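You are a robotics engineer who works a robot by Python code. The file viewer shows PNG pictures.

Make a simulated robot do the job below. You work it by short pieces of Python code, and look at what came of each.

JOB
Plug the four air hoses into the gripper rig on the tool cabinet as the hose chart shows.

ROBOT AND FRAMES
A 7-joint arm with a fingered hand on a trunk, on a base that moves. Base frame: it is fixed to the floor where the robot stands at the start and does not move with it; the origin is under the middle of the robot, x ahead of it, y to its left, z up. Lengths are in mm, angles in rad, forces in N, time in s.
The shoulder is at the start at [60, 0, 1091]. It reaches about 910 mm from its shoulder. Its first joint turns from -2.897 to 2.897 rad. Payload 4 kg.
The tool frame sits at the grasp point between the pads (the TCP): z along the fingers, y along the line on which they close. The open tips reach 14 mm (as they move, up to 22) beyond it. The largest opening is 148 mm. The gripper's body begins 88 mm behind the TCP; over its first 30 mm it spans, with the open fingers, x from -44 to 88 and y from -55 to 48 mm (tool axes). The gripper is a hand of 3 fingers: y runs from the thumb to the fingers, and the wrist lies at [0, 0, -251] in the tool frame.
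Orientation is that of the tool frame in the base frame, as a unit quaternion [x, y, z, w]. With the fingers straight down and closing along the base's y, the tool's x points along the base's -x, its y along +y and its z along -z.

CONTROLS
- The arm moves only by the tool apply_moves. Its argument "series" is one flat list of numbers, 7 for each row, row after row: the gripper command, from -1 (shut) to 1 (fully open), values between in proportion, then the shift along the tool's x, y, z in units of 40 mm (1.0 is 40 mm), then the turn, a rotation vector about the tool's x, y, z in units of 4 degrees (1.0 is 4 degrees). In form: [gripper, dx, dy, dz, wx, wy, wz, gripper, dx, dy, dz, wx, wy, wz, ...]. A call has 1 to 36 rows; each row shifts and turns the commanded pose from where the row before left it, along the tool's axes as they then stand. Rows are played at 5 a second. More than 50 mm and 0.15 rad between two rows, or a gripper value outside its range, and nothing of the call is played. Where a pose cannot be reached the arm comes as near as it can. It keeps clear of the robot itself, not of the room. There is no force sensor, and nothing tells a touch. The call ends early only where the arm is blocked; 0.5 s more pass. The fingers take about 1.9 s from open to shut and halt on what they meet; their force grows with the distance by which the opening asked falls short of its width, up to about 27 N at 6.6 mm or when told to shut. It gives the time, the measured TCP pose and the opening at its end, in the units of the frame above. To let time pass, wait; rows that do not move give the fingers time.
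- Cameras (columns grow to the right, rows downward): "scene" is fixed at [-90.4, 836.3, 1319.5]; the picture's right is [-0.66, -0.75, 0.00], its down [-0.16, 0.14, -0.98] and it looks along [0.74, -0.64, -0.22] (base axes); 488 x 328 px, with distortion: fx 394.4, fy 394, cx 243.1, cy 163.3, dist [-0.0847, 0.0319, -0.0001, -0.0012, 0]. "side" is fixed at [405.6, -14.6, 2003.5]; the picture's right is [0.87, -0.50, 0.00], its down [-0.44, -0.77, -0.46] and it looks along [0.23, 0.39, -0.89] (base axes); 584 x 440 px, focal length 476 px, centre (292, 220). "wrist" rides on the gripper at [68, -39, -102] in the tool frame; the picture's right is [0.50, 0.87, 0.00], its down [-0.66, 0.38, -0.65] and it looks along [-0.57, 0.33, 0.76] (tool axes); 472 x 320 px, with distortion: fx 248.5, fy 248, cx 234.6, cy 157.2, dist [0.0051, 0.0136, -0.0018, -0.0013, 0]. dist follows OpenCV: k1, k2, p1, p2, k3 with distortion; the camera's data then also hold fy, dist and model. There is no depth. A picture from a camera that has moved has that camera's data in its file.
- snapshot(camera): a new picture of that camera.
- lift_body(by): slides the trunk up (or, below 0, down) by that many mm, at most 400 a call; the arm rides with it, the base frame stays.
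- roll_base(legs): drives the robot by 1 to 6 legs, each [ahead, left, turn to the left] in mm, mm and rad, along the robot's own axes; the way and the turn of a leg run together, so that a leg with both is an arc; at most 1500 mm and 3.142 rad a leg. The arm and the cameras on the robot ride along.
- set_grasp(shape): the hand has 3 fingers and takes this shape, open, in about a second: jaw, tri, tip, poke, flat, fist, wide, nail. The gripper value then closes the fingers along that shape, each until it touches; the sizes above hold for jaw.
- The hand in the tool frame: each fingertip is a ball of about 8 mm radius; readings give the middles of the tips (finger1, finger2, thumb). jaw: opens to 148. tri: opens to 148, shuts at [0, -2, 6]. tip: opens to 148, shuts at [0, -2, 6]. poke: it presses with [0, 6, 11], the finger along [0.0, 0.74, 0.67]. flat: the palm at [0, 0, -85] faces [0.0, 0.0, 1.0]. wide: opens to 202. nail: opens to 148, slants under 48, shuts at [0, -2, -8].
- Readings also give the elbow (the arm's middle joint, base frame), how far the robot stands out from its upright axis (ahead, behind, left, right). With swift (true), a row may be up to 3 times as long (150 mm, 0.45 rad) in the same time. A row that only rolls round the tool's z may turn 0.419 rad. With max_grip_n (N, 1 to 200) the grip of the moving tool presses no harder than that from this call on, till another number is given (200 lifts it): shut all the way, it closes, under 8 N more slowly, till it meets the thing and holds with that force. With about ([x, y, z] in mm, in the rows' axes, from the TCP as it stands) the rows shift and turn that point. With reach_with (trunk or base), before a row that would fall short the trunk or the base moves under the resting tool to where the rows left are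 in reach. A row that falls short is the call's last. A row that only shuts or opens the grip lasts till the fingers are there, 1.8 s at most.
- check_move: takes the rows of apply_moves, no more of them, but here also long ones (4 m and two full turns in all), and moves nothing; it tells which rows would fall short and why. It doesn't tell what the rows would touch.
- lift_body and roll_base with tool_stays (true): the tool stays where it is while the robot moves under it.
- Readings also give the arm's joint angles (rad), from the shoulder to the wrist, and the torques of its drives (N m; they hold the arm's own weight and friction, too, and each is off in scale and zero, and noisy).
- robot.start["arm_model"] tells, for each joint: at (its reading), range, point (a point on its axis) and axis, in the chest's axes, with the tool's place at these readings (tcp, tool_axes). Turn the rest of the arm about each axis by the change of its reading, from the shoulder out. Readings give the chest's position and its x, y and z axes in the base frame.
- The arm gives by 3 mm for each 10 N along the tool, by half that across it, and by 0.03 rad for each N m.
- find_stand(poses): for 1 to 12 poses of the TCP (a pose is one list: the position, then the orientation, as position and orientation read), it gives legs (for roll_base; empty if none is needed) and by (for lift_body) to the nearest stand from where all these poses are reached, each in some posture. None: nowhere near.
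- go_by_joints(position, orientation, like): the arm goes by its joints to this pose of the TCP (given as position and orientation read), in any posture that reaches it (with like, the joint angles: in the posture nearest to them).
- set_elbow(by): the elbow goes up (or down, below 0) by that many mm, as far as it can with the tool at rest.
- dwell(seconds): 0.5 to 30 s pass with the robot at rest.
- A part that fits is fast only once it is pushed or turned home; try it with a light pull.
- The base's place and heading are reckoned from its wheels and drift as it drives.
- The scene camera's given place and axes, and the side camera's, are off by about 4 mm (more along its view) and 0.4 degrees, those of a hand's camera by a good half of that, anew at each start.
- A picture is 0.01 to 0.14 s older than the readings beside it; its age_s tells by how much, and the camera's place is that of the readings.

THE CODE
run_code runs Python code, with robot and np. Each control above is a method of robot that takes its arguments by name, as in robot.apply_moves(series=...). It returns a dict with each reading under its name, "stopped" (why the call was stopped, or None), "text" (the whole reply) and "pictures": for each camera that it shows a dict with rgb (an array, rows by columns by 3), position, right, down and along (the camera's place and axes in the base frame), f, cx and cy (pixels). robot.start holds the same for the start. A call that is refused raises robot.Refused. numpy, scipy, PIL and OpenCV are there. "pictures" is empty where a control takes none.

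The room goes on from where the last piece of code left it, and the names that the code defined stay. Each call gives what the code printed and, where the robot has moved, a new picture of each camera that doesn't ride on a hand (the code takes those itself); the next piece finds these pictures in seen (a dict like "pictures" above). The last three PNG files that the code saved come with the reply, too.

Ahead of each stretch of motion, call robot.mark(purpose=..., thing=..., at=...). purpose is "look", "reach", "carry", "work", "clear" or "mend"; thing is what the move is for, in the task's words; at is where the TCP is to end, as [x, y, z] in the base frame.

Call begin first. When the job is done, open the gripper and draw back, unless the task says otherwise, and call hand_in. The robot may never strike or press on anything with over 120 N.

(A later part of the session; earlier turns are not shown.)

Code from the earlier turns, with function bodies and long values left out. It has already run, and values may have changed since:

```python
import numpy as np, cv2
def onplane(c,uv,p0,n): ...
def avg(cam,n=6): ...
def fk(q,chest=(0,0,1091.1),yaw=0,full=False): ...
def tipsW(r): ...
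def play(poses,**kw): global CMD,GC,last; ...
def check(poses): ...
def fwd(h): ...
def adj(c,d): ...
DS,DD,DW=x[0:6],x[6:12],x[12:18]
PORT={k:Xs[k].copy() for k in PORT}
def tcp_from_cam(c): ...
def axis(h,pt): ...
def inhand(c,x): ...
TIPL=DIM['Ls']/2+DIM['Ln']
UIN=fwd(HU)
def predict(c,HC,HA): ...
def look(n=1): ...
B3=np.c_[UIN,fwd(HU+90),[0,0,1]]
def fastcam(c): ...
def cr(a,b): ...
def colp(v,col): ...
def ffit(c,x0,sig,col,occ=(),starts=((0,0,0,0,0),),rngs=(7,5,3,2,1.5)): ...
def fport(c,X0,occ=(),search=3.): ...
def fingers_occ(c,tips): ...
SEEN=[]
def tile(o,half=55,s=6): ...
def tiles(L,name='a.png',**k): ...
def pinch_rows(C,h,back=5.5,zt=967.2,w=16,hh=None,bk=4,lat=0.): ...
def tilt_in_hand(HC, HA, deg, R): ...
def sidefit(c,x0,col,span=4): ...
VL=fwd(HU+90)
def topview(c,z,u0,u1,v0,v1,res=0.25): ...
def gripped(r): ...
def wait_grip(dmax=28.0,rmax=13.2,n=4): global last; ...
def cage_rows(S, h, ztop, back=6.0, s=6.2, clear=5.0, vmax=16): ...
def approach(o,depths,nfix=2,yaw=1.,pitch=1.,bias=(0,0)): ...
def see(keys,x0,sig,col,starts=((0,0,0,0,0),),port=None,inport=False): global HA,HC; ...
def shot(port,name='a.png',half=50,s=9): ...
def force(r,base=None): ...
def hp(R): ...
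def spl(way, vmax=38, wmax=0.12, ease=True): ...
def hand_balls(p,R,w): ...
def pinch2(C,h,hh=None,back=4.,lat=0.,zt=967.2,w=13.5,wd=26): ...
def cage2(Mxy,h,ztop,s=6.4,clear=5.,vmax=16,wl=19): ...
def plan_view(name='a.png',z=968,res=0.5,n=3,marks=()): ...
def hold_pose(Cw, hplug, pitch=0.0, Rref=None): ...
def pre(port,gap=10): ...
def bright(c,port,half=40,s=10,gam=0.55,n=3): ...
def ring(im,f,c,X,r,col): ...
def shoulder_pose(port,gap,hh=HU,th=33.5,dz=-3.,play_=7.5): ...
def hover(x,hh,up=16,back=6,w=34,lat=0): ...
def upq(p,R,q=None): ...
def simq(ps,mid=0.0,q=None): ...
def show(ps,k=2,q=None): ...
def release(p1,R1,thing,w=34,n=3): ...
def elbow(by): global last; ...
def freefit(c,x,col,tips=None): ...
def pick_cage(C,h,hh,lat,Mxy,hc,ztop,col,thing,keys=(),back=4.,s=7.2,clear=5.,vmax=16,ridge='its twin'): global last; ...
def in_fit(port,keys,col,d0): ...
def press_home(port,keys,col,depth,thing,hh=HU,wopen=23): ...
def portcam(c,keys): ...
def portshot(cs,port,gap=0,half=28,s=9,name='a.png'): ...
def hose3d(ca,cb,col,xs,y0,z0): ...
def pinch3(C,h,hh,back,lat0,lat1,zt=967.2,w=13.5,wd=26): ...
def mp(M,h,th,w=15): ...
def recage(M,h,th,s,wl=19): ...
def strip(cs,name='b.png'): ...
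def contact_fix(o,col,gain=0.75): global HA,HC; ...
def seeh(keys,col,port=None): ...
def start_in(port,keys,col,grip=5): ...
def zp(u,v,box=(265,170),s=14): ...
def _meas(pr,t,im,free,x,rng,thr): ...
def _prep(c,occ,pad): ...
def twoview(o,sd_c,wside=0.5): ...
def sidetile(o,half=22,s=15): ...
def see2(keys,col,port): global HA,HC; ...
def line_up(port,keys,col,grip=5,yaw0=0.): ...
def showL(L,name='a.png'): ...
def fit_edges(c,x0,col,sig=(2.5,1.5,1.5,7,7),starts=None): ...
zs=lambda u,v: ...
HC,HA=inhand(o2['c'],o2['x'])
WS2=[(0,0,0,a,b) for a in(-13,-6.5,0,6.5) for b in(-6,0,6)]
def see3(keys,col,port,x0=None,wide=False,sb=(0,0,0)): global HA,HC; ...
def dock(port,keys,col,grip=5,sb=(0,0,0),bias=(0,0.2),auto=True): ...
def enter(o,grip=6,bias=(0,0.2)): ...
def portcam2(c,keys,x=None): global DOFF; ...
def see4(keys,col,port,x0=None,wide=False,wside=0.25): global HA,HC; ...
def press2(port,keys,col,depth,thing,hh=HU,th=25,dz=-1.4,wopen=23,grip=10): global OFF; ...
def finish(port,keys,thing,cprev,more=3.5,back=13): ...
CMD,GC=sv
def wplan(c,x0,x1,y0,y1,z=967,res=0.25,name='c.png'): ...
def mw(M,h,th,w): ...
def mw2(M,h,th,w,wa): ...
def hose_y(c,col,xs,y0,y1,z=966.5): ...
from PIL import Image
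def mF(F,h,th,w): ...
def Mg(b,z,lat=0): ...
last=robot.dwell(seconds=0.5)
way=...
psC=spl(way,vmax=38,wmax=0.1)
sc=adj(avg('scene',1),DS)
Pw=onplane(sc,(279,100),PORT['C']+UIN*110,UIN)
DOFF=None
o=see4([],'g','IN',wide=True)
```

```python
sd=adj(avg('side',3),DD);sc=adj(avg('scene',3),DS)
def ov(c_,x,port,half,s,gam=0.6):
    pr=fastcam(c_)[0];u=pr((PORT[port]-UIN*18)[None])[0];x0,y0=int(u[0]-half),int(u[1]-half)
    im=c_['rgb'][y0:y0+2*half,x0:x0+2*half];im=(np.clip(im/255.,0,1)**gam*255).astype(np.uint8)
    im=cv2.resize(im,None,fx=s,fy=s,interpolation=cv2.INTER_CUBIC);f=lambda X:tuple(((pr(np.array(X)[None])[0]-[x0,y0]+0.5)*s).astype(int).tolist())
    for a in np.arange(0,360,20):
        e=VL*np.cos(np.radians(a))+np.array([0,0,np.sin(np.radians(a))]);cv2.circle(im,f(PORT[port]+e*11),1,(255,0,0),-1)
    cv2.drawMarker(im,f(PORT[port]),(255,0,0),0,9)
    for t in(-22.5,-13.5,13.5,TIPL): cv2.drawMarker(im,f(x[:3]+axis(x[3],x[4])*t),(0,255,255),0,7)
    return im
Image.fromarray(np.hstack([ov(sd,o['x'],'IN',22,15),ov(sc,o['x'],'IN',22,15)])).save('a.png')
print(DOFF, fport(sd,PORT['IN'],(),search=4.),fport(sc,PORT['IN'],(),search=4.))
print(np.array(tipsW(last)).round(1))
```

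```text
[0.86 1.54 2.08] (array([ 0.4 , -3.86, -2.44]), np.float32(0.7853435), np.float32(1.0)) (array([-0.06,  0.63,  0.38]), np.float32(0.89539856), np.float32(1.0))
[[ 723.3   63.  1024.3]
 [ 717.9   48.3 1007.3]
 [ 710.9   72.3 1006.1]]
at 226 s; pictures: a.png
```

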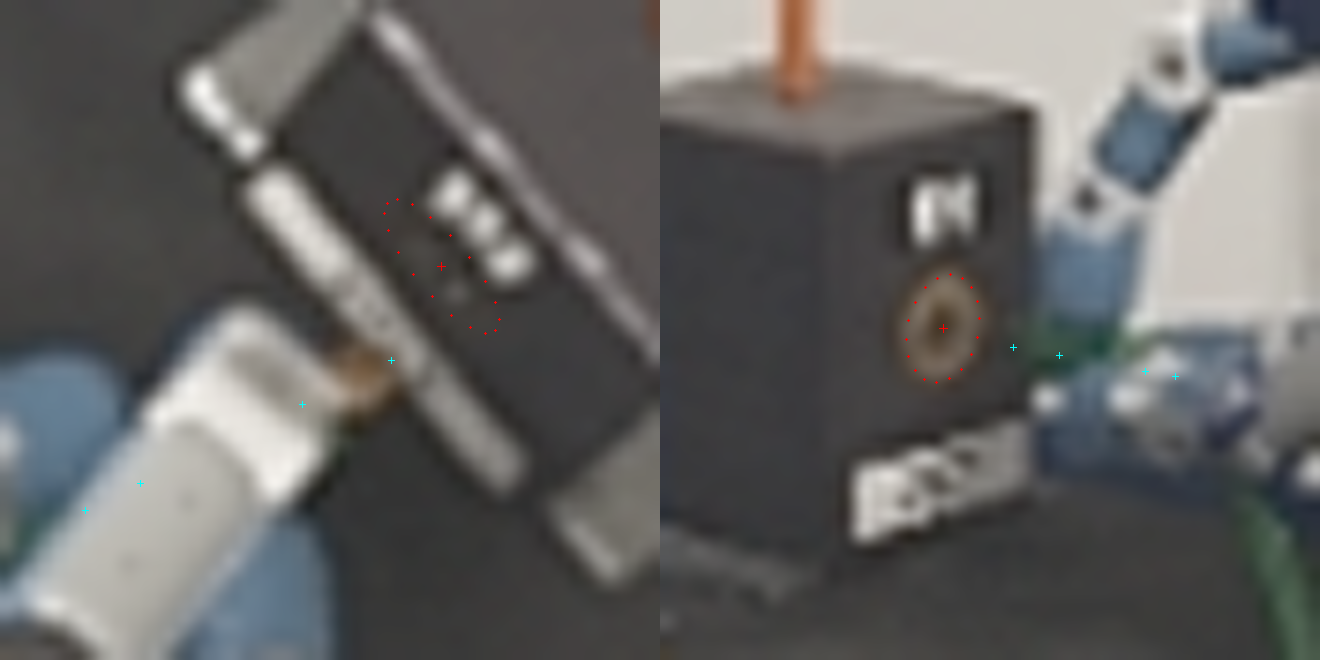

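```python
ps=approach(o,[-10,-7,-5.5,-5],nfix=3,yaw=1.,pitch=0.8,bias=(-0.5,0))
show(ps,1)
robot.mark(purpose='carry',thing='green hose, free plug to JET IN',at=ps[-1][0].tolist())
play(ps)
print(gripped(last))
o=see4([],'g','IN')
tiles([o],'b.png')
sd=adj(avg('side',3),DD);sc=adj(avg('scene',3),DS)
Image.fromarray(np.hstack([ov(sd,o['x'],'IN',22,15),ov(sc,o['x'],'IN',22,15)])).save('a.png')
```

```text
4 rows
[[ 716.83   60.16 1013.83   21.38   29.7     0.06    0.94   -0.79    1.66   -1.16   -1.25    2.02    0.    387.55  220.2  1318.58]
 [ 719.6    59.94 1013.64   24.51   28.3     0.1     0.97   -0.78    1.61   -1.17   -1.31    2.      0.    390.94  209.44 1309.93]
 [ 721.04   59.57 1013.46   27.61   26.93    0.13    1.     -0.76    1.56   -1.19   -1.36    1.97    0.    393.65  198.61 1301.2 ]
 [ 721.54   59.63 1013.46   27.61   26.93    0.13    1.     -0.76    1.55   -1.19   -1.36    1.97    0.    393.76  198.6  1301.  ]]
t 226.9 p [ 721.    59.1 1013.5] err [-0.54 -0.53  0.04] rot err deg [-0.18  0.34 -0.26] w 14.8
 tips [[11.3, 5.7, 3.9], [-11.8, 6.8, 4.5], [0.0, -15.3, 5.6]] q [0.131, 0.991, -0.759, 1.56, -1.196, -1.349, 1.977] tq [-0.16, -18.36, -3.94, -3.98, 0.84, -0.55, 0.04]
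(np.float64(25.077081169865046), np.float64(12.636087062764158))
    IN [ 0.   0.  -0.5] 0.54 0.14 False
  wrist [ 731.39   62.12 1011.25    6.     -1.29] [1.  0.9] [-4.41 -1.37 -1.18]
   two views [ 730.58   62.79 1012.41    7.76    0.55] sd [0.61 0.3  0.85 1.   2.03] [[-0.3, 3.1, 12.2], [-3.9, -11.9, -5.1], [-12.0, 11.8, -6.8]] [-5.16  0.26  0.9 ] 32
at 227 s; pictures: scene, side, b.png, a.png
```

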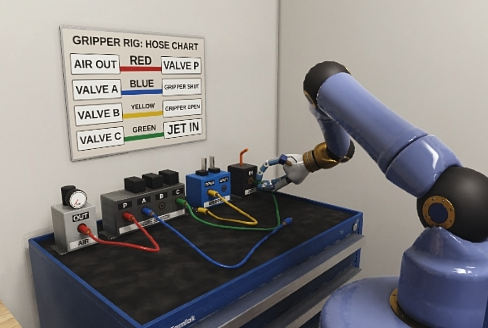

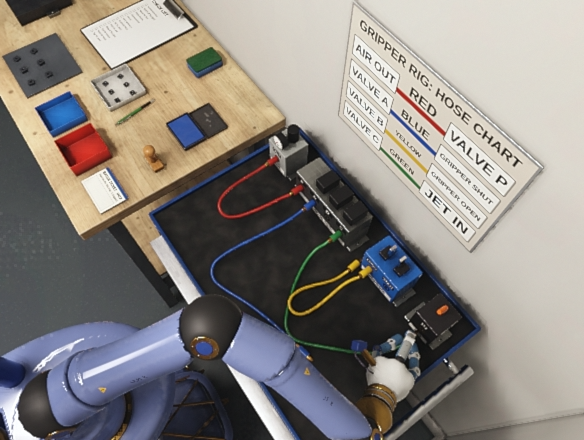

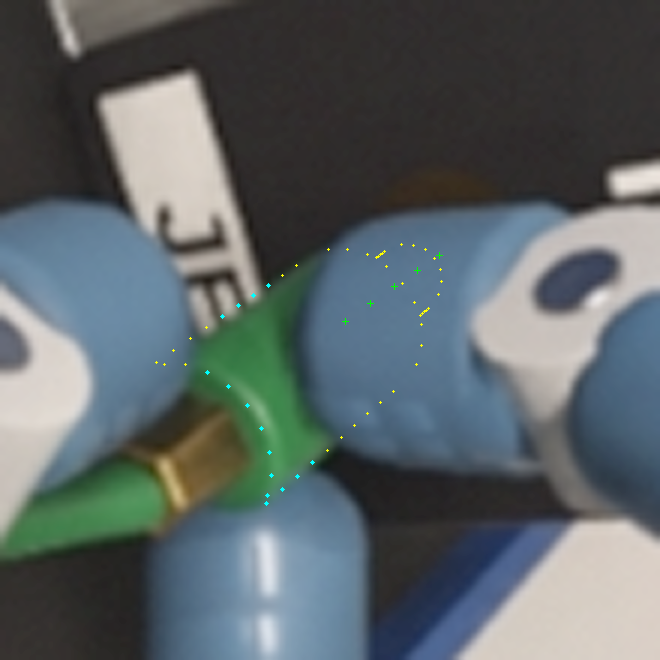

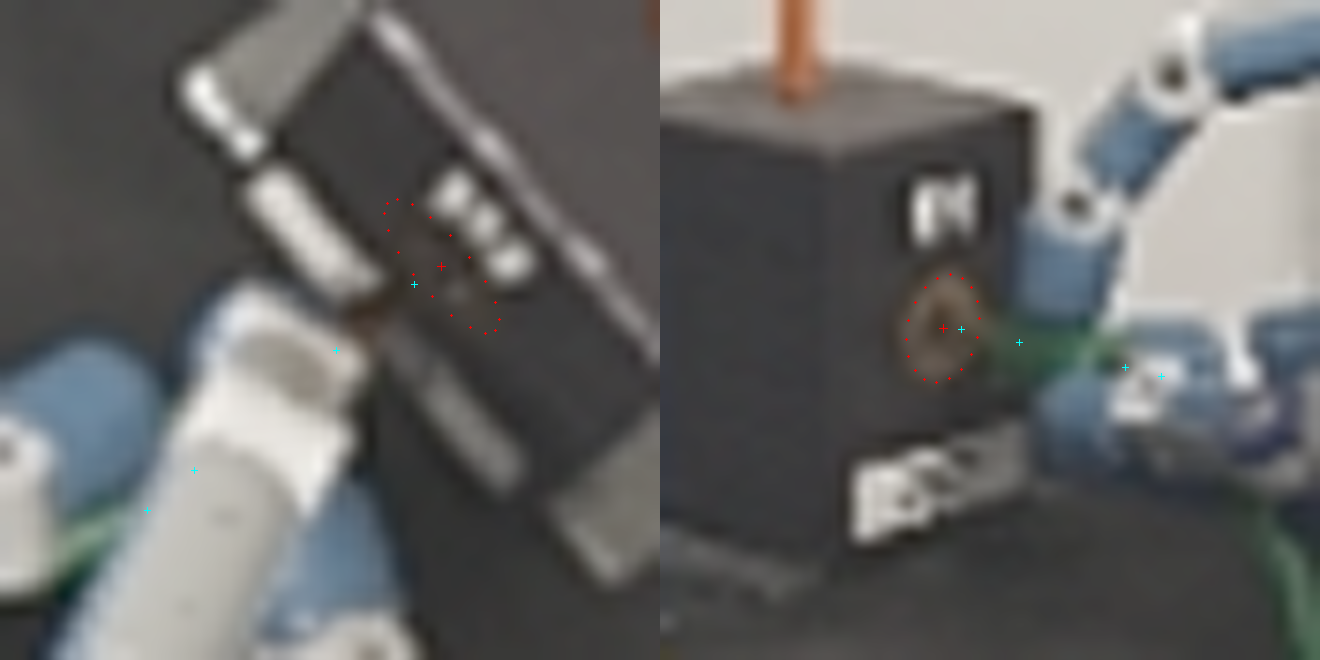

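```python
def facerect(c_,port,l0,l1,z0,z1,res=0.1,off=0):
    pr=fastcam(c_)[0];L,Z=np.meshgrid(np.arange(l1,l0,-res),np.arange(z1,z0,-res))
    W=PORT[port]+UIN*off+L[...,None]*VL+Z[...,None]*np.array([0,0,1.]);p=pr(W).astype(np.float32)
    im=cv2.remap(c_['rgb'],p[...,0],p[...,1],cv2.INTER_CUBIC);im=(np.clip(im/255.,0,1)**0.6*255).astype(np.uint8).copy()
    for l in range(int(l0/10)*10,int(l1)+1,10):
        for z in range(int(z0/10)*10,int(z1)+1,10): cv2.drawMarker(im,(int((l1-l)/res),int((z1-z)/res)),(255,0,0) if l==0 or z==0 else(0,255,255),0,7)
    return im
cA=SEEN[-2]['c'];cB=SEEN[-1]['c']
Image.fromarray(np.hstack([facerect(c_,'IN',-35,45,-55,45,0.15) for c_ in (cA,cB,sd)])).save('a.png')
# side view, plane at port height
pr=fastcam(sd)[0];L,A=np.meshgrid(np.arange(25,-25,-0.1),np.arange(15,-55,-0.1));W=PORT['IN']+A[...,None]*UIN+L[...,None]*VL;p=pr(W).astype(np.float32)
im=cv2.remap(sd['rgb'],p[...,0],p[...,1],cv2.INTER_CUBIC);im=(np.clip(im/255.,0,1)**0.55*255).astype(np.uint8).copy()
for a in range(-50,11,5): cv2.drawMarker(im,(250,int((15-a)*10)),(255,0,0),0,7)
Image.fromarray(im).save('b.png')
print(tcp_from_cam(cA)[0]-np.array(cA['r']['position']),tcp_from_cam(cB)[0]-np.array(cB['r']['position']))
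```

```text
[0.25 2.43 0.58] [0.98 1.55 1.64]
at 227 s; pictures: a.png, b.png
```

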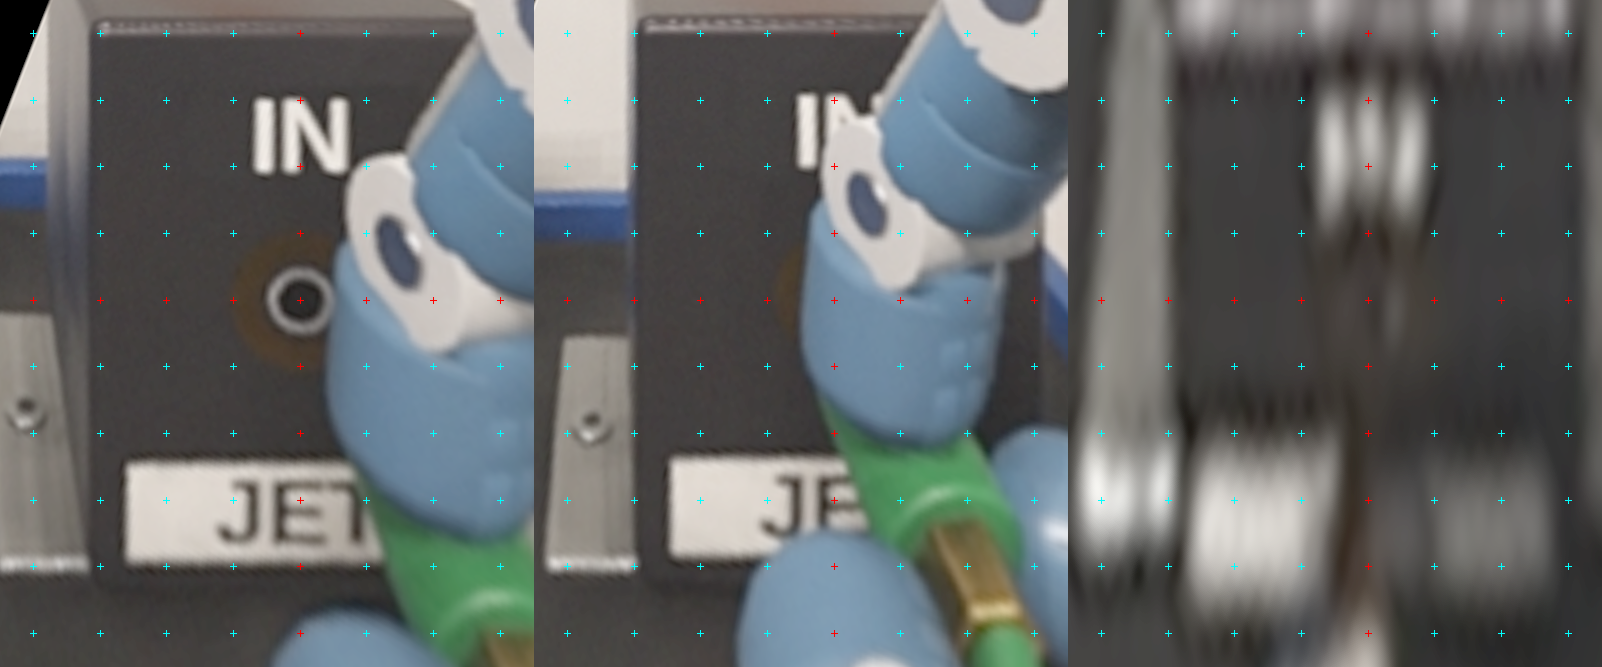

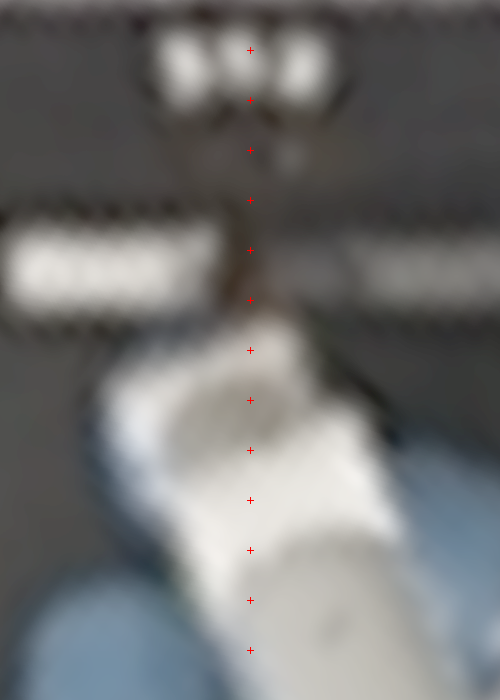

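```python
o2=dict(o);o2['e']=np.array([-5,0.6,-0.7]);o2['x']=o['x'].copy();o2['x'][3:]=[7,0]
DOFF=DOFF+VL*1.4+np.array([0,0,-0.8]);print(DOFF)
ps=approach(o2,[-4,-2,0,2.5,6,10],nfix=1,yaw=.5,pitch=.7)
robot.mark(purpose='work',thing='green hose plug into JET IN',at=ps[-1][0].tolist())
play(ps,max_grip_n=7)
print(gripped(last))
o=see4([],'g','IN',wide=True)
tiles([o],'b.png')
sd=adj(avg('side',3),DD);sc=adj(avg('scene',3),DS)
Image.fromarray(np.hstack([ov(sd,o['x'],'IN',22,15),ov(sc,o['x'],'IN',22,15)])).save('a.png')
Image.fromarray(np.hstack([facerect(c_,'IN',-35,45,-55,45,0.15) for c_ in (cA,o['c'])])).save('c.png')
```

```text
[0.3  2.42 0.88]
t 228.5 p [ 730.1   57.  1016.1] err [-6.36 -3.92  1.94] rot err deg [-0.04  0.35 -0.35] w 14.8
 tips [[10.5, 4.6, 3.0], [-11.3, 4.3, 5.7], [-0.3, -16.5, 7.5]] q [0.122, 1.014, -0.773, 1.517, -1.18, -1.339, 2.014] tq [-3.09, -18.94, -1.94, -6.82, 2.03, -0.34, 0.08]
(np.float64(23.598305023878304), np.float64(11.393266739736605))
    IN [ 0.26 -2.49 -1.81] 0.8 0.15 False
  wrist [ 738.69   60.08 1011.88    6.89    1.69] [1.   0.95] [ 2.63 -3.7   0.93]
   two views [ 737.97   60.12 1012.19    6.69    0.87] sd [0.86 0.33 0.92 1.06 2.63] [[1.3, 2.2, 12.6], [-1.0, -10.4, -5.3], [-8.2, 12.0, -7.3]] [ 1.94 -3.69  0.84] 25
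at 229 s; pictures: scene, side, b.png, a.png, c.png
```

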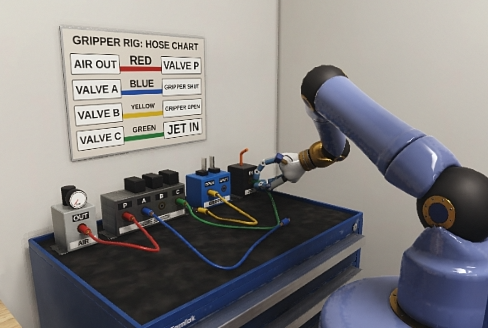

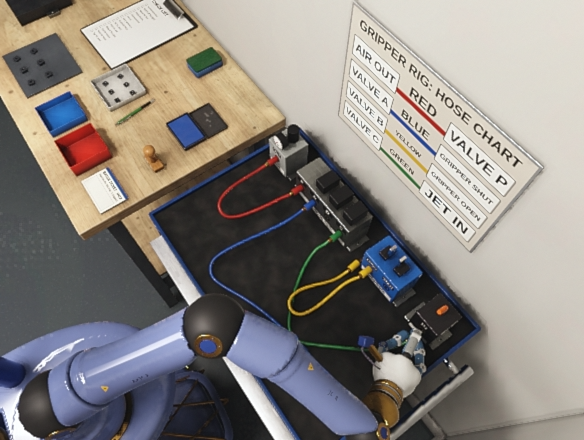

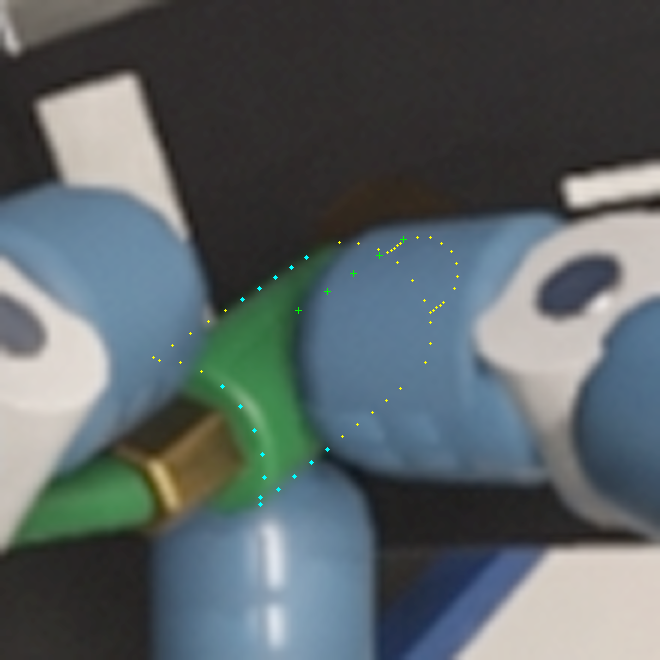

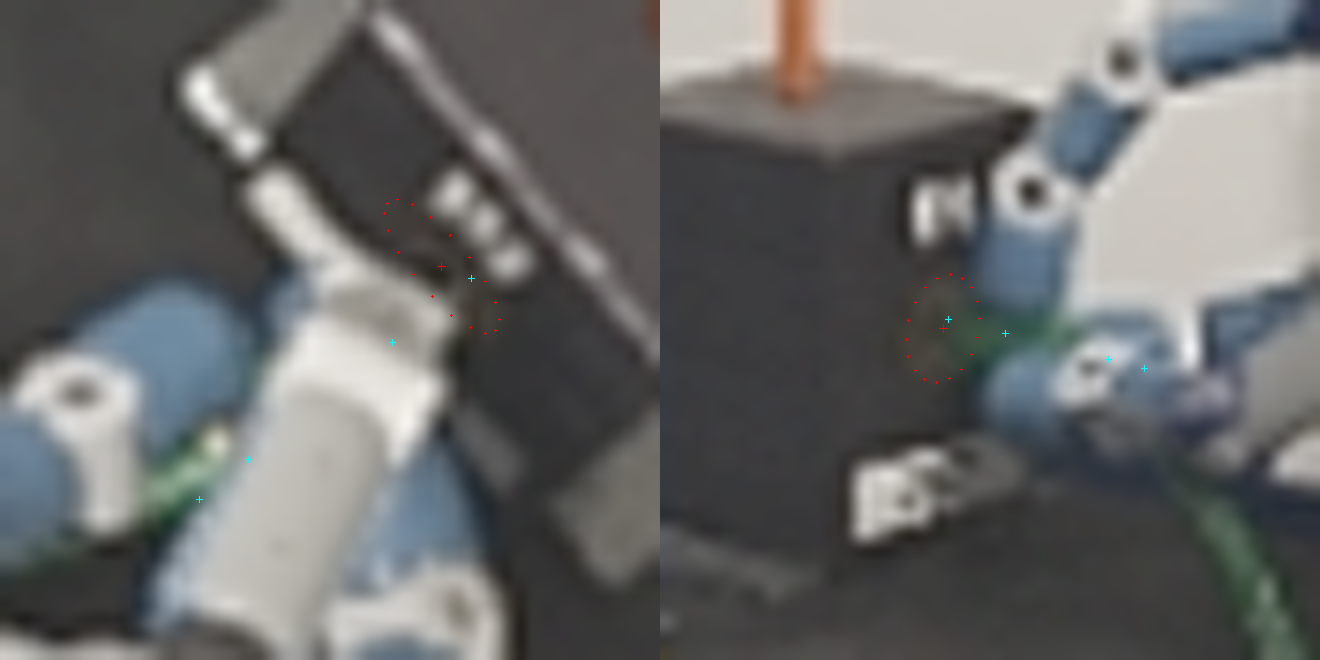

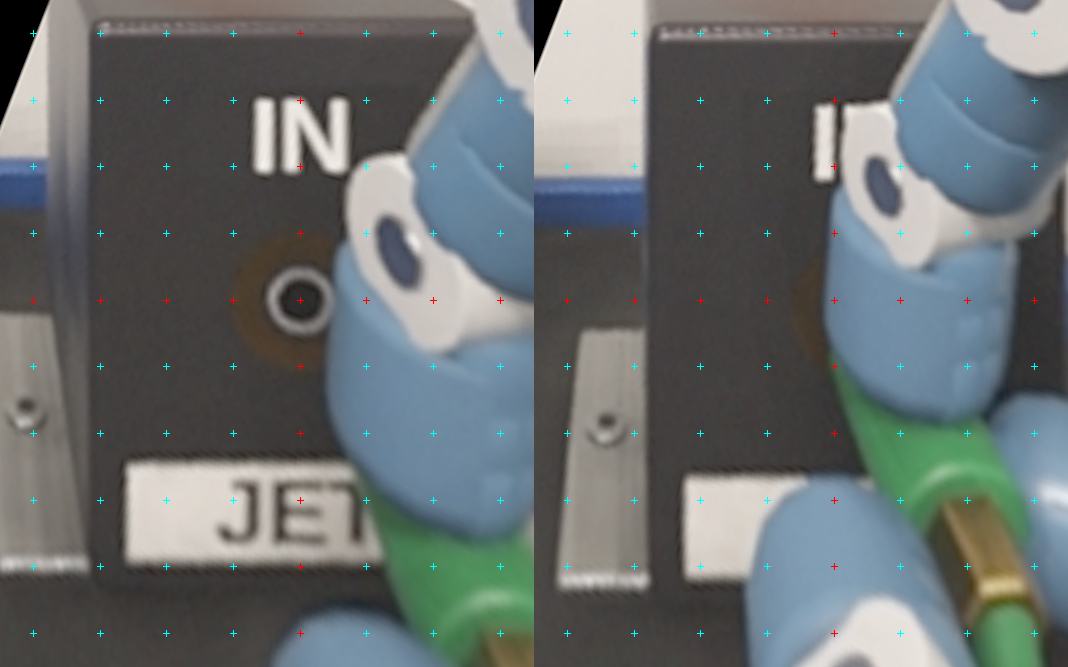

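```python
def facereg(c_,ref,port,mask_fn,dof=3):
    # shift camera c_ so that its view of the port's face matches the reference picture
    from scipy.optimize import least_squares
    L,Z=np.meshgrid(np.arange(34,-12,-0.35),np.arange(44,-44,-0.35));W=(PORT[port]+L[...,None]*VL+Z[...,None]*np.array([0,0,1.]));m=mask_fn(L,Z)
    def g(c): return cv2.GaussianBlur(np.clip(c['rgb'].astype(np.float32).mean(2)/255,0,1)**0.6,(0,0),0.7)
    def fing(c): 
        v=c['rgb'].astype(np.float32);return cv2.dilate((((v[...,2]-v[...,0])>14)|((v[...,1]-v[...,0])>14)).astype(np.uint8),np.ones((7,7),np.uint8)).astype(np.float32)
    smp=lambda im,p:cv2.remap(im,p[...,0].astype(np.float32),p[...,1].astype(np.float32),cv2.INTER_CUBIC)
    pa=fastcam(ref)[0](W);A=smp(g(ref),pa);pr=fastcam(c_)[0];G=g(c_);m=m&(smp(fing(ref),pa)<0.1);FB=fing(c_)
    best=None
    for l in np.arange(-5,5.1,0.5):
        for z in np.arange(-4,4.1,0.5):
            p=pr(W-(VL*l+[0,0,z]));k=m&(smp(FB,p)<0.1);B=smp(G,p);s=np.corrcoef(A[k],B[k])[0,1]
            if best is None or s>best[0]: best=(s,VL*l+[0,0,z],k)
    s,d,k=best
    def r(x):
        B=smp(G,pr(W-x[:3]));return np.r_[(B[k]*x[3]+x[4]-A[k])*3,x[:3]@UIN*0.05]
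    so=least_squares(r,np.r_[d,1,0],diff_step=None,x_scale=[1,1,1,.1,.1],loss='soft_l1',f_scale=0.15,jac=lambda x:np.stack([(r(x+e)-r(x-e))/(2*np.abs(e).sum()) for e in np.diag([.2,.2,.2,.02,.02])],1))
    print('   face reg',round(s,3),'planar',d@B3,'3-dof',so.x[:3]@B3)
    return d,so.x[:3]
mIN=lambda L,Z:((L>4)&(L<29)&(Z>-42)&(Z<38))|((Z>38)&(L<30))
for c_ in (cB,o['c']): facereg(c_,cA,'IN',mIN)
p0,R0=CMD
ps=[(p0-UIN*d,R0,GC) for d in(5,9,10.5)]
robot.mark(purpose='mend',thing='green hose plug: ease off the rim of JET IN and aim again',at=ps[-1][0].tolist())
play(ps,max_grip_n=6)
c0=look(2);d2,d3=facereg(c0,cA,'IN',mIN)
s=fit_edges(c0,predict(c0,HC,HA),'g',sig=(3,1.5,1.5,8,8),starts=WS2+[(3,0,0,0,0),(-3,0,0,0,0)]);x=s[1]
pt,Rt=tcp_from_cam(c0);T=np.array(last['fingertips'])@Rt.T+pt;a=axis(x[3],x[4]);l=fwd(x[3]+90);tp=(T-x[:3])@np.c_[a,l,cr(a,l)]
print(x,s[3],tp.round(1).tolist(),np.hypot(tp[:,1],tp[:,2]))
e=(x[:3]+a*TIPL-PORT['IN'])@B3;print('raw',e,'planar',e+d2@B3,'3dof',e+d3@B3)
tiles([dict(c=c0,x=x,dr=s[4],port='IN')],'b.png')
sd=adj(avg('side',4),DD);sc=adj(avg('scene',6),DS);x_=x+np.r_[d3,0,0]
Image.fromarray(np.hstack([ov(sd,x_,'IN',16,20),ov(sc,x_,'IN',16,20,0.5)])).save('a.png')
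```

```text
face reg 0.994 planar [ 0.   1.5 -0.5] 3-dof [-0.91  1.56 -0.07]
   face reg 0.974 planar [0.  4.  1.5] 3-dof [2.36 3.45 0.1 ]
t 229.7 p [ 726.3   59.3 1013.5] err [ 0.28 -0.55 -0.66] rot err deg [-0.04  0.35 -0.35] w 12.7
 tips [[9.7, 6.5, 3.6], [-11.4, 8.3, 5.8], [-0.4, -14.1, 5.5]] q [0.119, 1.002, -0.771, 1.55, -1.178, -1.344, 1.993] tq [-0.55, -19.0, -4.27, -4.16, 0.68, -0.7, 0.03]
   face reg 0.997 planar [0. 3. 1.] 3-dof [-0.2   2.95  1.15]
[ 734.57   61.28 1010.8     5.86   -0.56] (np.float64(1.0), np.float64(0.8989364057466179)) [[-0.9, 1.4, 12.5], [-1.8, -12.4, -3.7], [-11.8, 10.3, -5.7]] [12.57 12.97 11.78]
raw [-1.32 -2.6  -1.26] planar [-1.32  0.4  -0.26] 3dof [-1.52  0.35 -0.11]
at 230 s; pictures: scene, side, b.png, a.png
```

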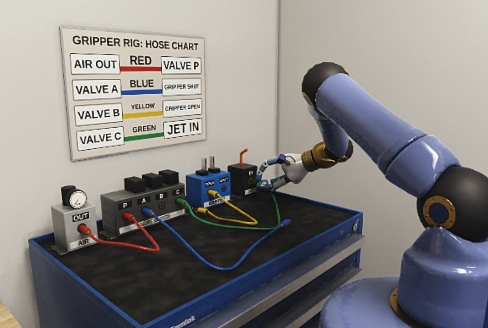

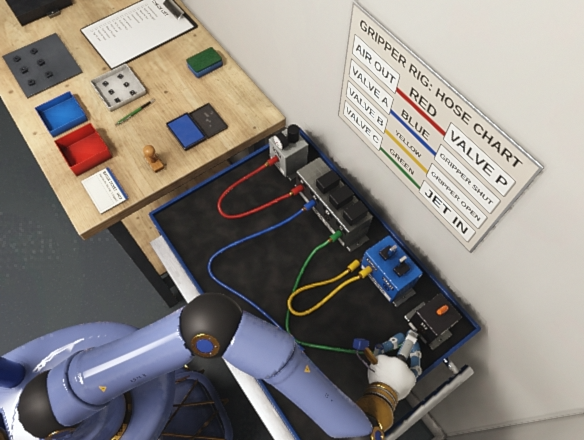

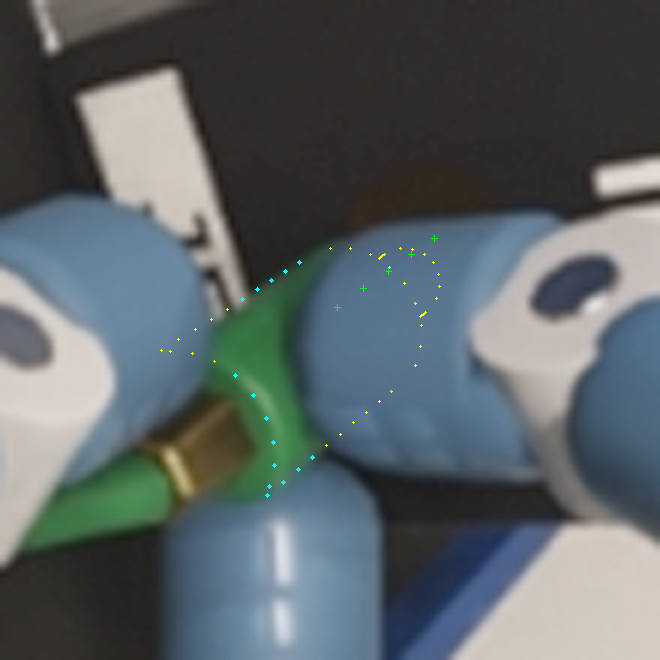

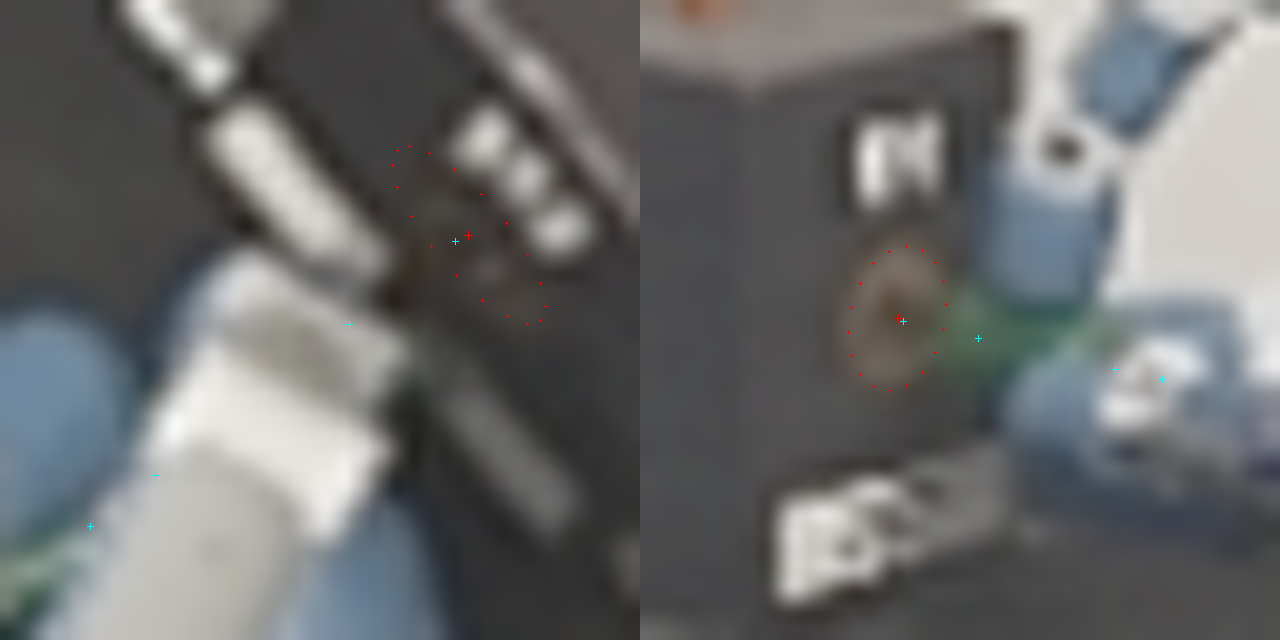

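```python
sc=adj(avg('scene',16),DS)
pr=fastcam(sc)[0];A_,Z_=np.meshgrid(np.arange(20,-60,-0.1),np.arange(25,-25,-0.1));W=PORT['IN']+A_[...,None]*UIN+Z_[...,None]*np.array([0,0,1.]);p=pr(W).astype(np.float32)
v=cv2.remap(sc['rgb'].astype(np.float32),p[...,0],p[...,1],cv2.INTER_CUBIC)
gr=v[...,1]-(v[...,0]+v[...,2])/2;br=v[...,0]-v[...,2]
im=(np.clip(v/140.,0,1)**0.8*255).astype(np.uint8).copy()
g8=cv2.applyColorMap(np.clip(gr*10,0,255).astype(np.uint8),cv2.COLORMAP_VIRIDIS)[...,::-1].copy();b8=cv2.applyColorMap(np.clip(br*8+60,0,255).astype(np.uint8),cv2.COLORMAP_VIRIDIS)[...,::-1].copy()
l8=np.repeat(np.clip((v.mean(2)-15)*5,0,255).astype(np.uint8)[...,None],3,2).copy()
for m in(im,g8,b8,l8):
    for a in range(-55,20,5):
        for z in(-7.5,0,7.5): cv2.drawMarker(m,(int((20-a)*10),int((25-z)*10)),(255,0,0),0,6)
Image.fromarray(np.vstack([np.hstack([im,g8]),np.hstack([b8,l8])])).save('a.png')
for a in range(8,-34,-2):
    j=int((20-a)*10);z=Z_[:,j];w=np.clip(gr[:,j]-2,0,None)*(abs(z)<14);w2=np.clip(br[:,j]+0,0,None)*(abs(z)<16)
    print(a,round(float(w.max()),1),round(float((w*z).sum()/max(w.sum(),1e-6)),2),round(float(w2.max()),1),round(float((w2*z).sum()/max(w2.sum(),1e-6)),2))
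```

```text
8 0.0 0.0 12.7 -0.8
6 0.0 0.0 14.7 -0.24
4 0.0 0.0 17.3 0.44
2 0.0 0.0 18.6 1.09
0 0.0 0.0 19.3 1.7
-2 0.0 0.0 18.7 2.2
-4 0.6 -3.37 17.8 2.75
-6 2.2 -1.12 16.1 3.17
-8 5.1 -0.89 12.2 3.83
-10 7.7 -0.51 7.7 4.39
-12 10.9 0.1 2.3 4.34
-14 13.0 0.6 1.0 -15.25
-16 14.6 0.79 0.1 -15.89
-18 14.6 0.84 0.0 0.0
-20 13.9 0.85 0.0 0.0
-22 12.9 0.89 0.0 0.0
-24 12.9 1.0 0.0 0.0
-26 13.6 1.35 0.0 0.0
-28 14.4 1.72 0.0 0.0
-30 15.2 2.16 0.0 0.0
-32 16.1 2.66 0.0 0.0
at 230 s; pictures: a.png
```

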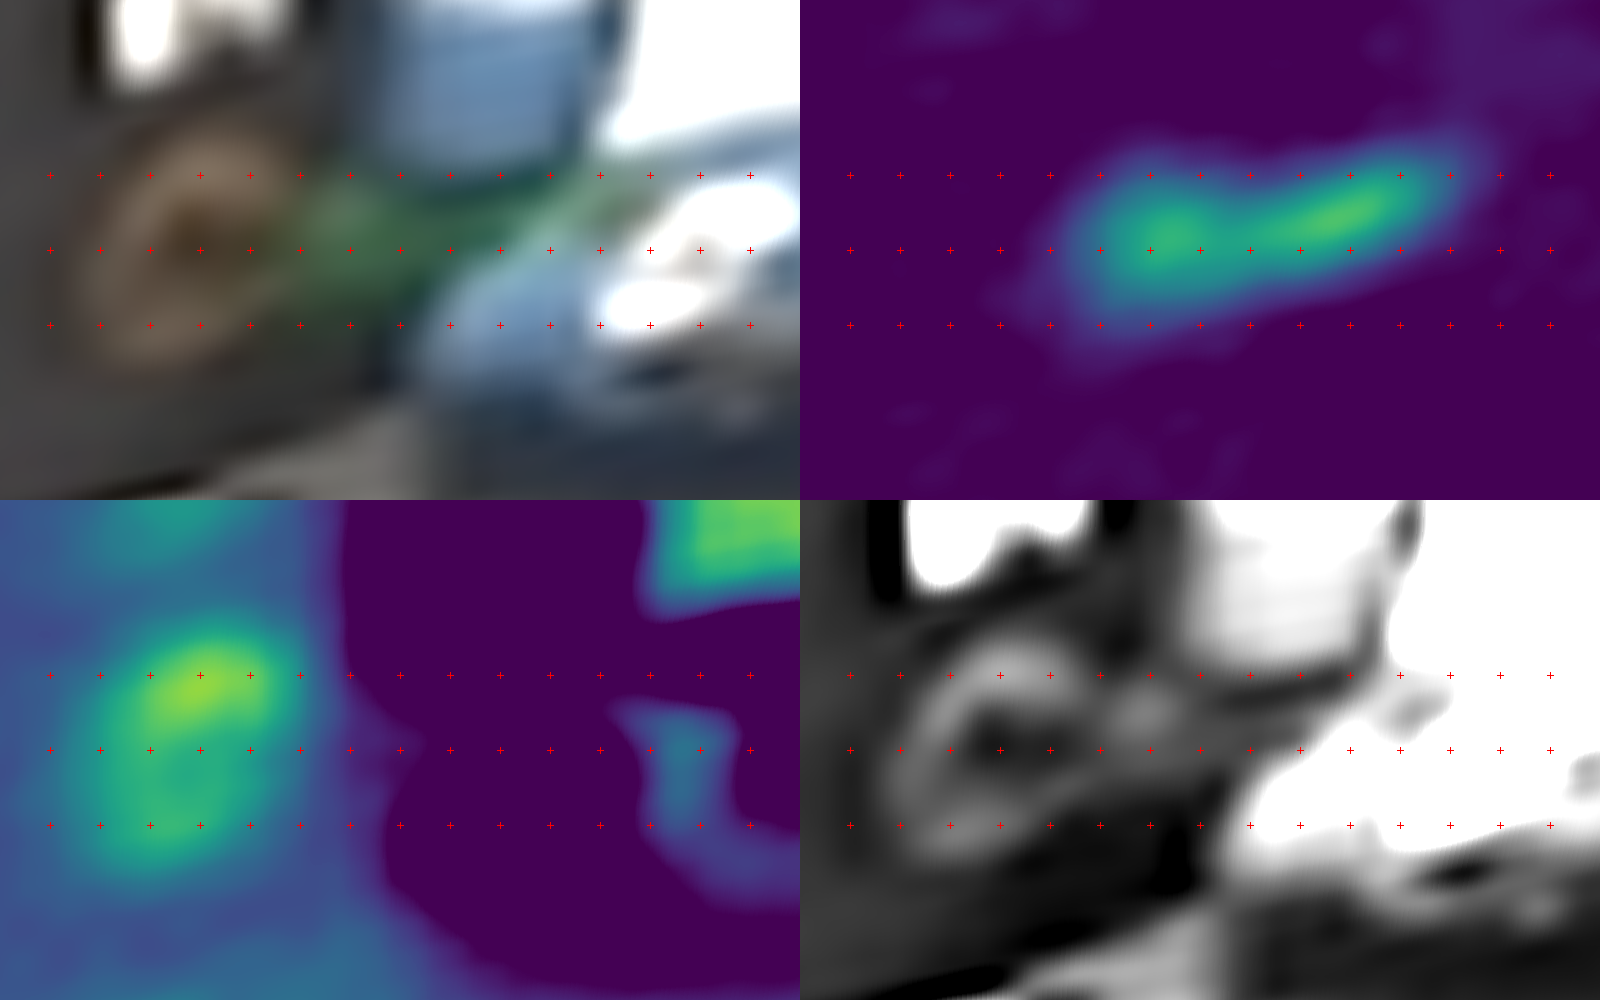

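```python
def seeIN():
    global HC,HA
    c0=look(2);d2,d3=facereg(c0,cA,'IN',mIN)
    s=fit_edges(c0,predict(c0,HC,HA),'g',sig=(3,1.5,1.5,8,8),starts=WS2+[(3,0,0,0,0),(-3,0,0,0,0)]);x=s[1]
    pt,Rt=tcp_from_cam(c0);T=np.array(last['fingertips'])@Rt.T+pt;a=axis(x[3],x[4]);l=fwd(x[3]+90);tp=(T-x[:3])@np.c_[a,l,cr(a,l)]
    print(x,np.round(s[3],2),tp.round(1).tolist(),np.hypot(tp[:,1],tp[:,2]))
    e=(x[:3]+a*TIPL-PORT['IN'])@B3;print('raw',e,'planar',e+d2@B3,'3dof',e+d3@B3)
    tiles([dict(c=c0,x=x,dr=s[4],port='IN')],'b.png');HC,HA=inhand(c0,x)
    return dict(c=c0,x=x,e=e+d3@B3,d=d3)
def scene_side(port,name='a.png',n=12):
    sc=adj(avg('scene',n),DS)
    pr=fastcam(sc)[0];A_,Z_=np.meshgrid(np.arange(20,-60,-0.1),np.arange(25,-25,-0.1));W=PORT[port]+A_[...,None]*UIN+Z_[...,None]*np.array([0,0,1.]);p=pr(W).astype(np.float32)
    v=cv2.remap(sc['rgb'].astype(np.float32),p[...,0],p[...,1],cv2.INTER_CUBIC)
    m=(np.clip(v/140.,0,1)**0.8*255).astype(np.uint8).copy()
    for a in range(-55,20,5):
        for z in(-7.5,0,7.5): cv2.drawMarker(m,(int((20-a)*10),int((25-z)*10)),(255,0,0),0,6)
    if name: Image.fromarray(m).save(name)
    return m
m0=im.copy();HC,HA=inhand(c0,x)
p0,R0=CMD;cor=-VL*0.3+np.array([0,0,-0.5])
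ps=[(p0+cor+UIN*d,R0,GC) for d in(0.7,1.8,3,4.2,5.5)]
robot.mark(purpose='work',thing='green hose plug into JET IN',at=ps[-1][0].tolist())
play(ps)
o=seeIN();m1=scene_side('IN',None);Image.fromarray(np.vstack([m0,m1])).save('a.png')
```

```text
t 231.3 p [ 729.1   59.  1014.1] err [-2.42 -1.11  0.44] rot err deg [-0.04  0.35 -0.35] w 11.7
 tips [[9.7, 6.5, 3.6], [-12.4, 6.8, 6.7], [-0.7, -14.7, 7.2]] q [0.122, 1.007, -0.768, 1.531, -1.18, -1.337, 2.005] tq [-0.8, -19.04, -3.59, -5.08, 1.18, -0.54, 0.03]
   face reg 0.992 planar [0.  2.5 0.5] 3-dof [0.19 2.24 0.54]
[ 739.61   61.5  1010.67    5.81    0.54] [1.   0.88] [[-1.3, 1.4, 13.1], [-2.7, -11.6, -5.0], [-11.6, 11.1, -6.2]] [13.15 12.66 12.75]
raw [ 3.71 -2.92 -0.85] planar [ 3.71 -0.42 -0.35] 3dof [ 3.9  -0.69 -0.31]
at 231 s; pictures: scene, side, b.png, a.png
```

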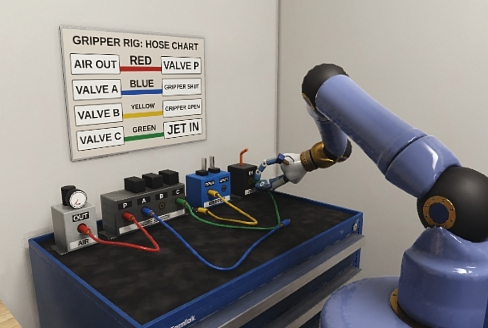

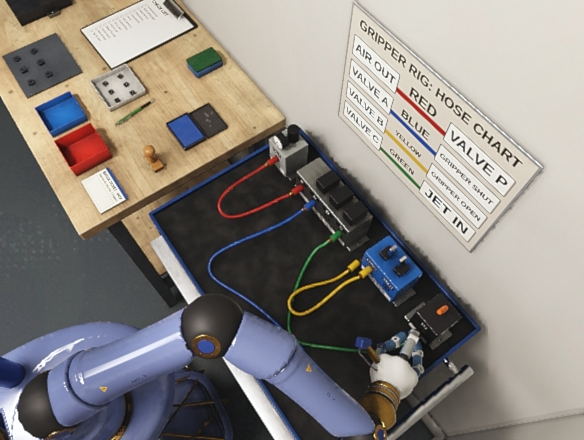

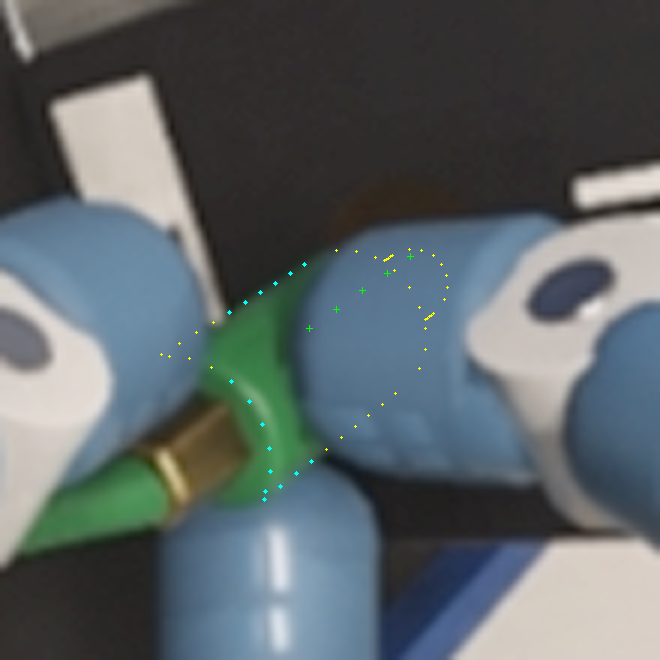

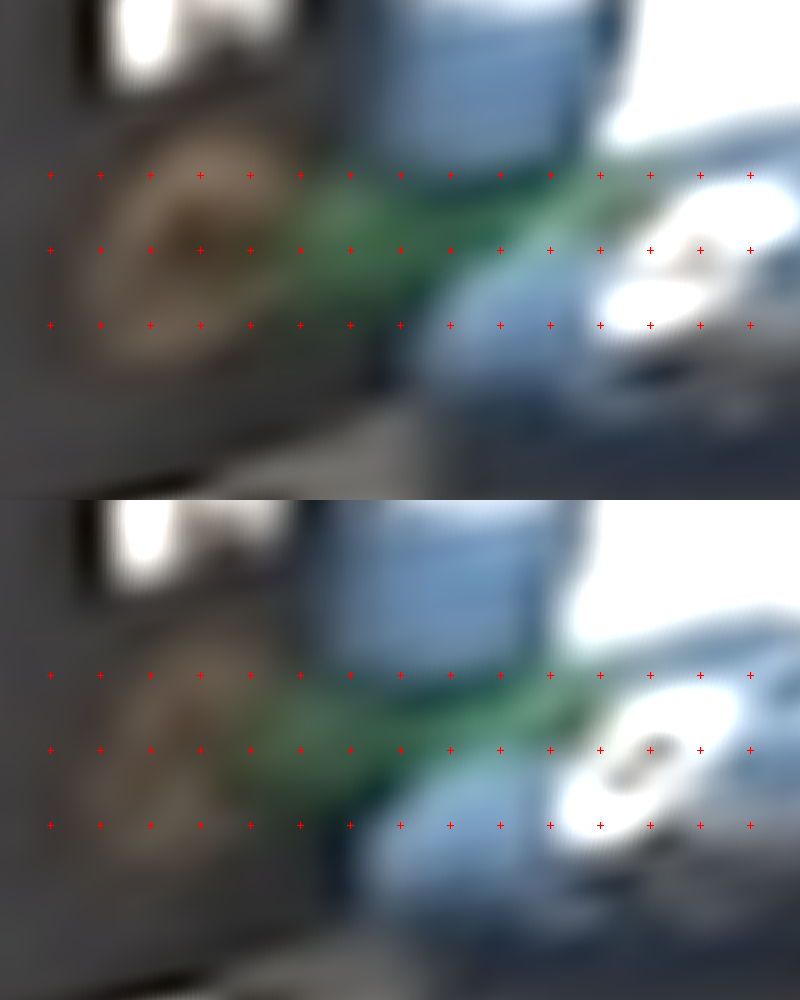

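```python
def Fest(tq,tq0,q):
    pp,RR,pts,ax=fk(np.array(q),last['chest position'],0,True);J=np.cross(ax,pp-pts)/1000
    d=np.array(tq)-tq0;w=1/np.array([.4,.6,.3,.3,.12,.12,.1]);F=np.linalg.lstsq(J*w[:,None],d*w,rcond=None)[0];return F@B3,d-J@F
t0=np.array([-0.16,-18.36,-3.94,-3.98,0.84,-0.55,0.04]);t1=np.array([-0.55,-19.0,-4.27,-4.16,0.68,-0.7,0.03])
for b in(t0,t1,(t0+t1)/2):
    print(Fest(last['joint torques'],b,last['joint angles']),Fest([-3.09,-18.94,-1.94,-6.82,2.03,-0.34,0.08],b,last['joint angles']))
for i,o_ in enumerate(SEEN):
    if o_.get('port') and 'e' in o_ and o_['e'][0]>-1:
        r=o_['c'].get('r');print(i,o_['port'],o_['e'].round(1),o_['x'][3:].round(1),r and r['time_s'],r and r['joint torques'])
```

```text
(array([ 2.59, -0.  ,  0.38]), array([ 0.05, -0.12, -0.04, -0.27, -0.08,  0.02, -0.01])) (array([10.6 ,  0.33, -0.99]), array([ 0.09,  0.07, -0.  , -0.16, -0.03, -0.  ,  0.04]))
(array([ 3.57, -0.47, -0.29]), array([ 0.42,  0.22,  0.26, -0.03,  0.03, -0.03,  0.  ])) (array([11.58, -0.14, -1.65]), array([ 0.46,  0.41,  0.29,  0.08,  0.07, -0.05,  0.05]))
(array([ 3.08, -0.24,  0.04]), array([ 0.23,  0.05,  0.11, -0.15, -0.03, -0.01, -0.  ])) (array([11.09,  0.1 , -1.32]), array([ 0.27,  0.24,  0.14, -0.04,  0.02, -0.03,  0.05]))
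7 OUT [4.9 0.2 1.6] [ 2.8 13. ] 63.0 [-0.85, -17.25, -0.98, -5.49, -0.27, -0.06, 0.12]
18 OUT [ 4.2 -1.2 -2.7] [ 5.6 -2.1] 80.5 [-0.33, -17.49, -4.24, -5.48, -0.33, -0.58, 0.09]
19 OUT [10.2 -1.6 -3.3] [ 5.3 -3.8] 81.7 [0.67, -18.13, -4.97, -6.13, -0.56, -0.74, 0.08]
25 C [ 4.2 -2.  -3.4] [-2.5 -5.9] 100.6 [-0.13, -13.69, -3.6, -5.82, 0.29, -1.26, 0.14]
26 C [11.5  2.8  3.9] [8.1 7.2] 102.2 [0.29, -10.87, -2.28, -4.79, 0.04, -0.45, 0.1]
27 C [ 9.9  0.2 -0.5] [ 5.  -0.6] 103.7 [-1.04, -14.05, -3.5, -4.0, 0.35, -0.69, 0.03]
28 C [14.   1.2 -0.3] [ 8.  -0.2] 105.9 [1.93, -13.72, -5.31, -8.65, 0.89, -1.52, 0.16]
29 C [13.4  1.6  0.4] [8.4 0.6] 107.2 [0.54, -10.98, -3.81, -0.44, 0.15, 0.72, 0.03]
34 A [ 3.8 -1.1 -1.6] [3.5 1.9] 124.9 [-0.1, -14.75, -1.38, -5.92, -0.02, -1.37, 0.15]
35 A [8.  1.1 0.5] [8.7 2.6] 126.0 [-0.17, -13.69, -2.01, -6.38, 0.16, -1.48, 0.07]
36 A [ 7.2 -0.7 -1.1] [ 3.2 -2.7] 127.3 [-0.53, -14.68, -1.93, -4.49, 0.07, -1.09, 0.06]
37 A [12.2 -1.5 -3.1] [ 1.9 -4.3] 131.0 [0.37, -11.18, -1.56, -2.62, 0.11, 0.06, 0.1]
43 P [ 5.1 -2.3  4.9] [ 3.5 12.4] 150.0 [-0.16, -15.66, -1.99, -5.14, -0.01, -1.23, 0.09]
51 P [ 7.3 -2.4 -2.4] [-2.2 -7.1] 160.3 [0.23, -15.21, -2.33, -5.69, -0.07, -1.5, 0.12]
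76 IN [ 1.9 -3.7  0.8] [6.7 0.9] 228.5 [-3.09, -18.94, -1.94, -6.82, 2.03, -0.34, 0.08]
at 231 s; pictures: none, as the robot has not moved
```

```python
p0,R0=CMD;dv=UIN*10+VL*2.2+np.array([0,0,-1.4])
ps=[(p0+dv*s,R0,GC) for s in(.25,.5,.75,1,1)]
play(ps,max_grip_n=8)
print(Fest(last['joint torques'],(t0+t1)/2,last['joint angles'])[0])
o=seeIN();m2=scene_side('IN',None);Image.fromarray(np.vstack([m1,m2])).save('a.png')
```

```text
t 232.4 p [ 735.6   61.  1014.3] err [-5.64 -2.33  2.04] rot err deg [ 0.09  0.13 -0.57] w 12.5
 tips [[9.5, 4.8, 3.3], [-12.3, 6.1, 4.2], [0.3, -15.1, 5.7]] q [0.12, 1.016, -0.761, 1.508, -1.175, -1.323, 2.018] tq [-3.76, -18.5, -1.41, -5.99, 1.49, -0.25, 0.04]
[10.56  1.08 -3.18]
   face reg 0.991 planar [0.  2.5 1. ] 3-dof [0.59 2.54 0.81]
[ 745.38   62.65 1010.36    4.65    2.25] [1.   0.97] [[-2.2, 2.6, 12.9], [-4.9, -11.7, -3.4], [-13.1, 11.6, -4.1]] [13.12 12.18 12.32]
raw [ 9.54 -2.95 -0.31] planar [ 9.54 -0.45  0.69] 3dof [10.14 -0.41  0.5 ]
at 232 s; pictures: scene, side, b.png, a.png
```

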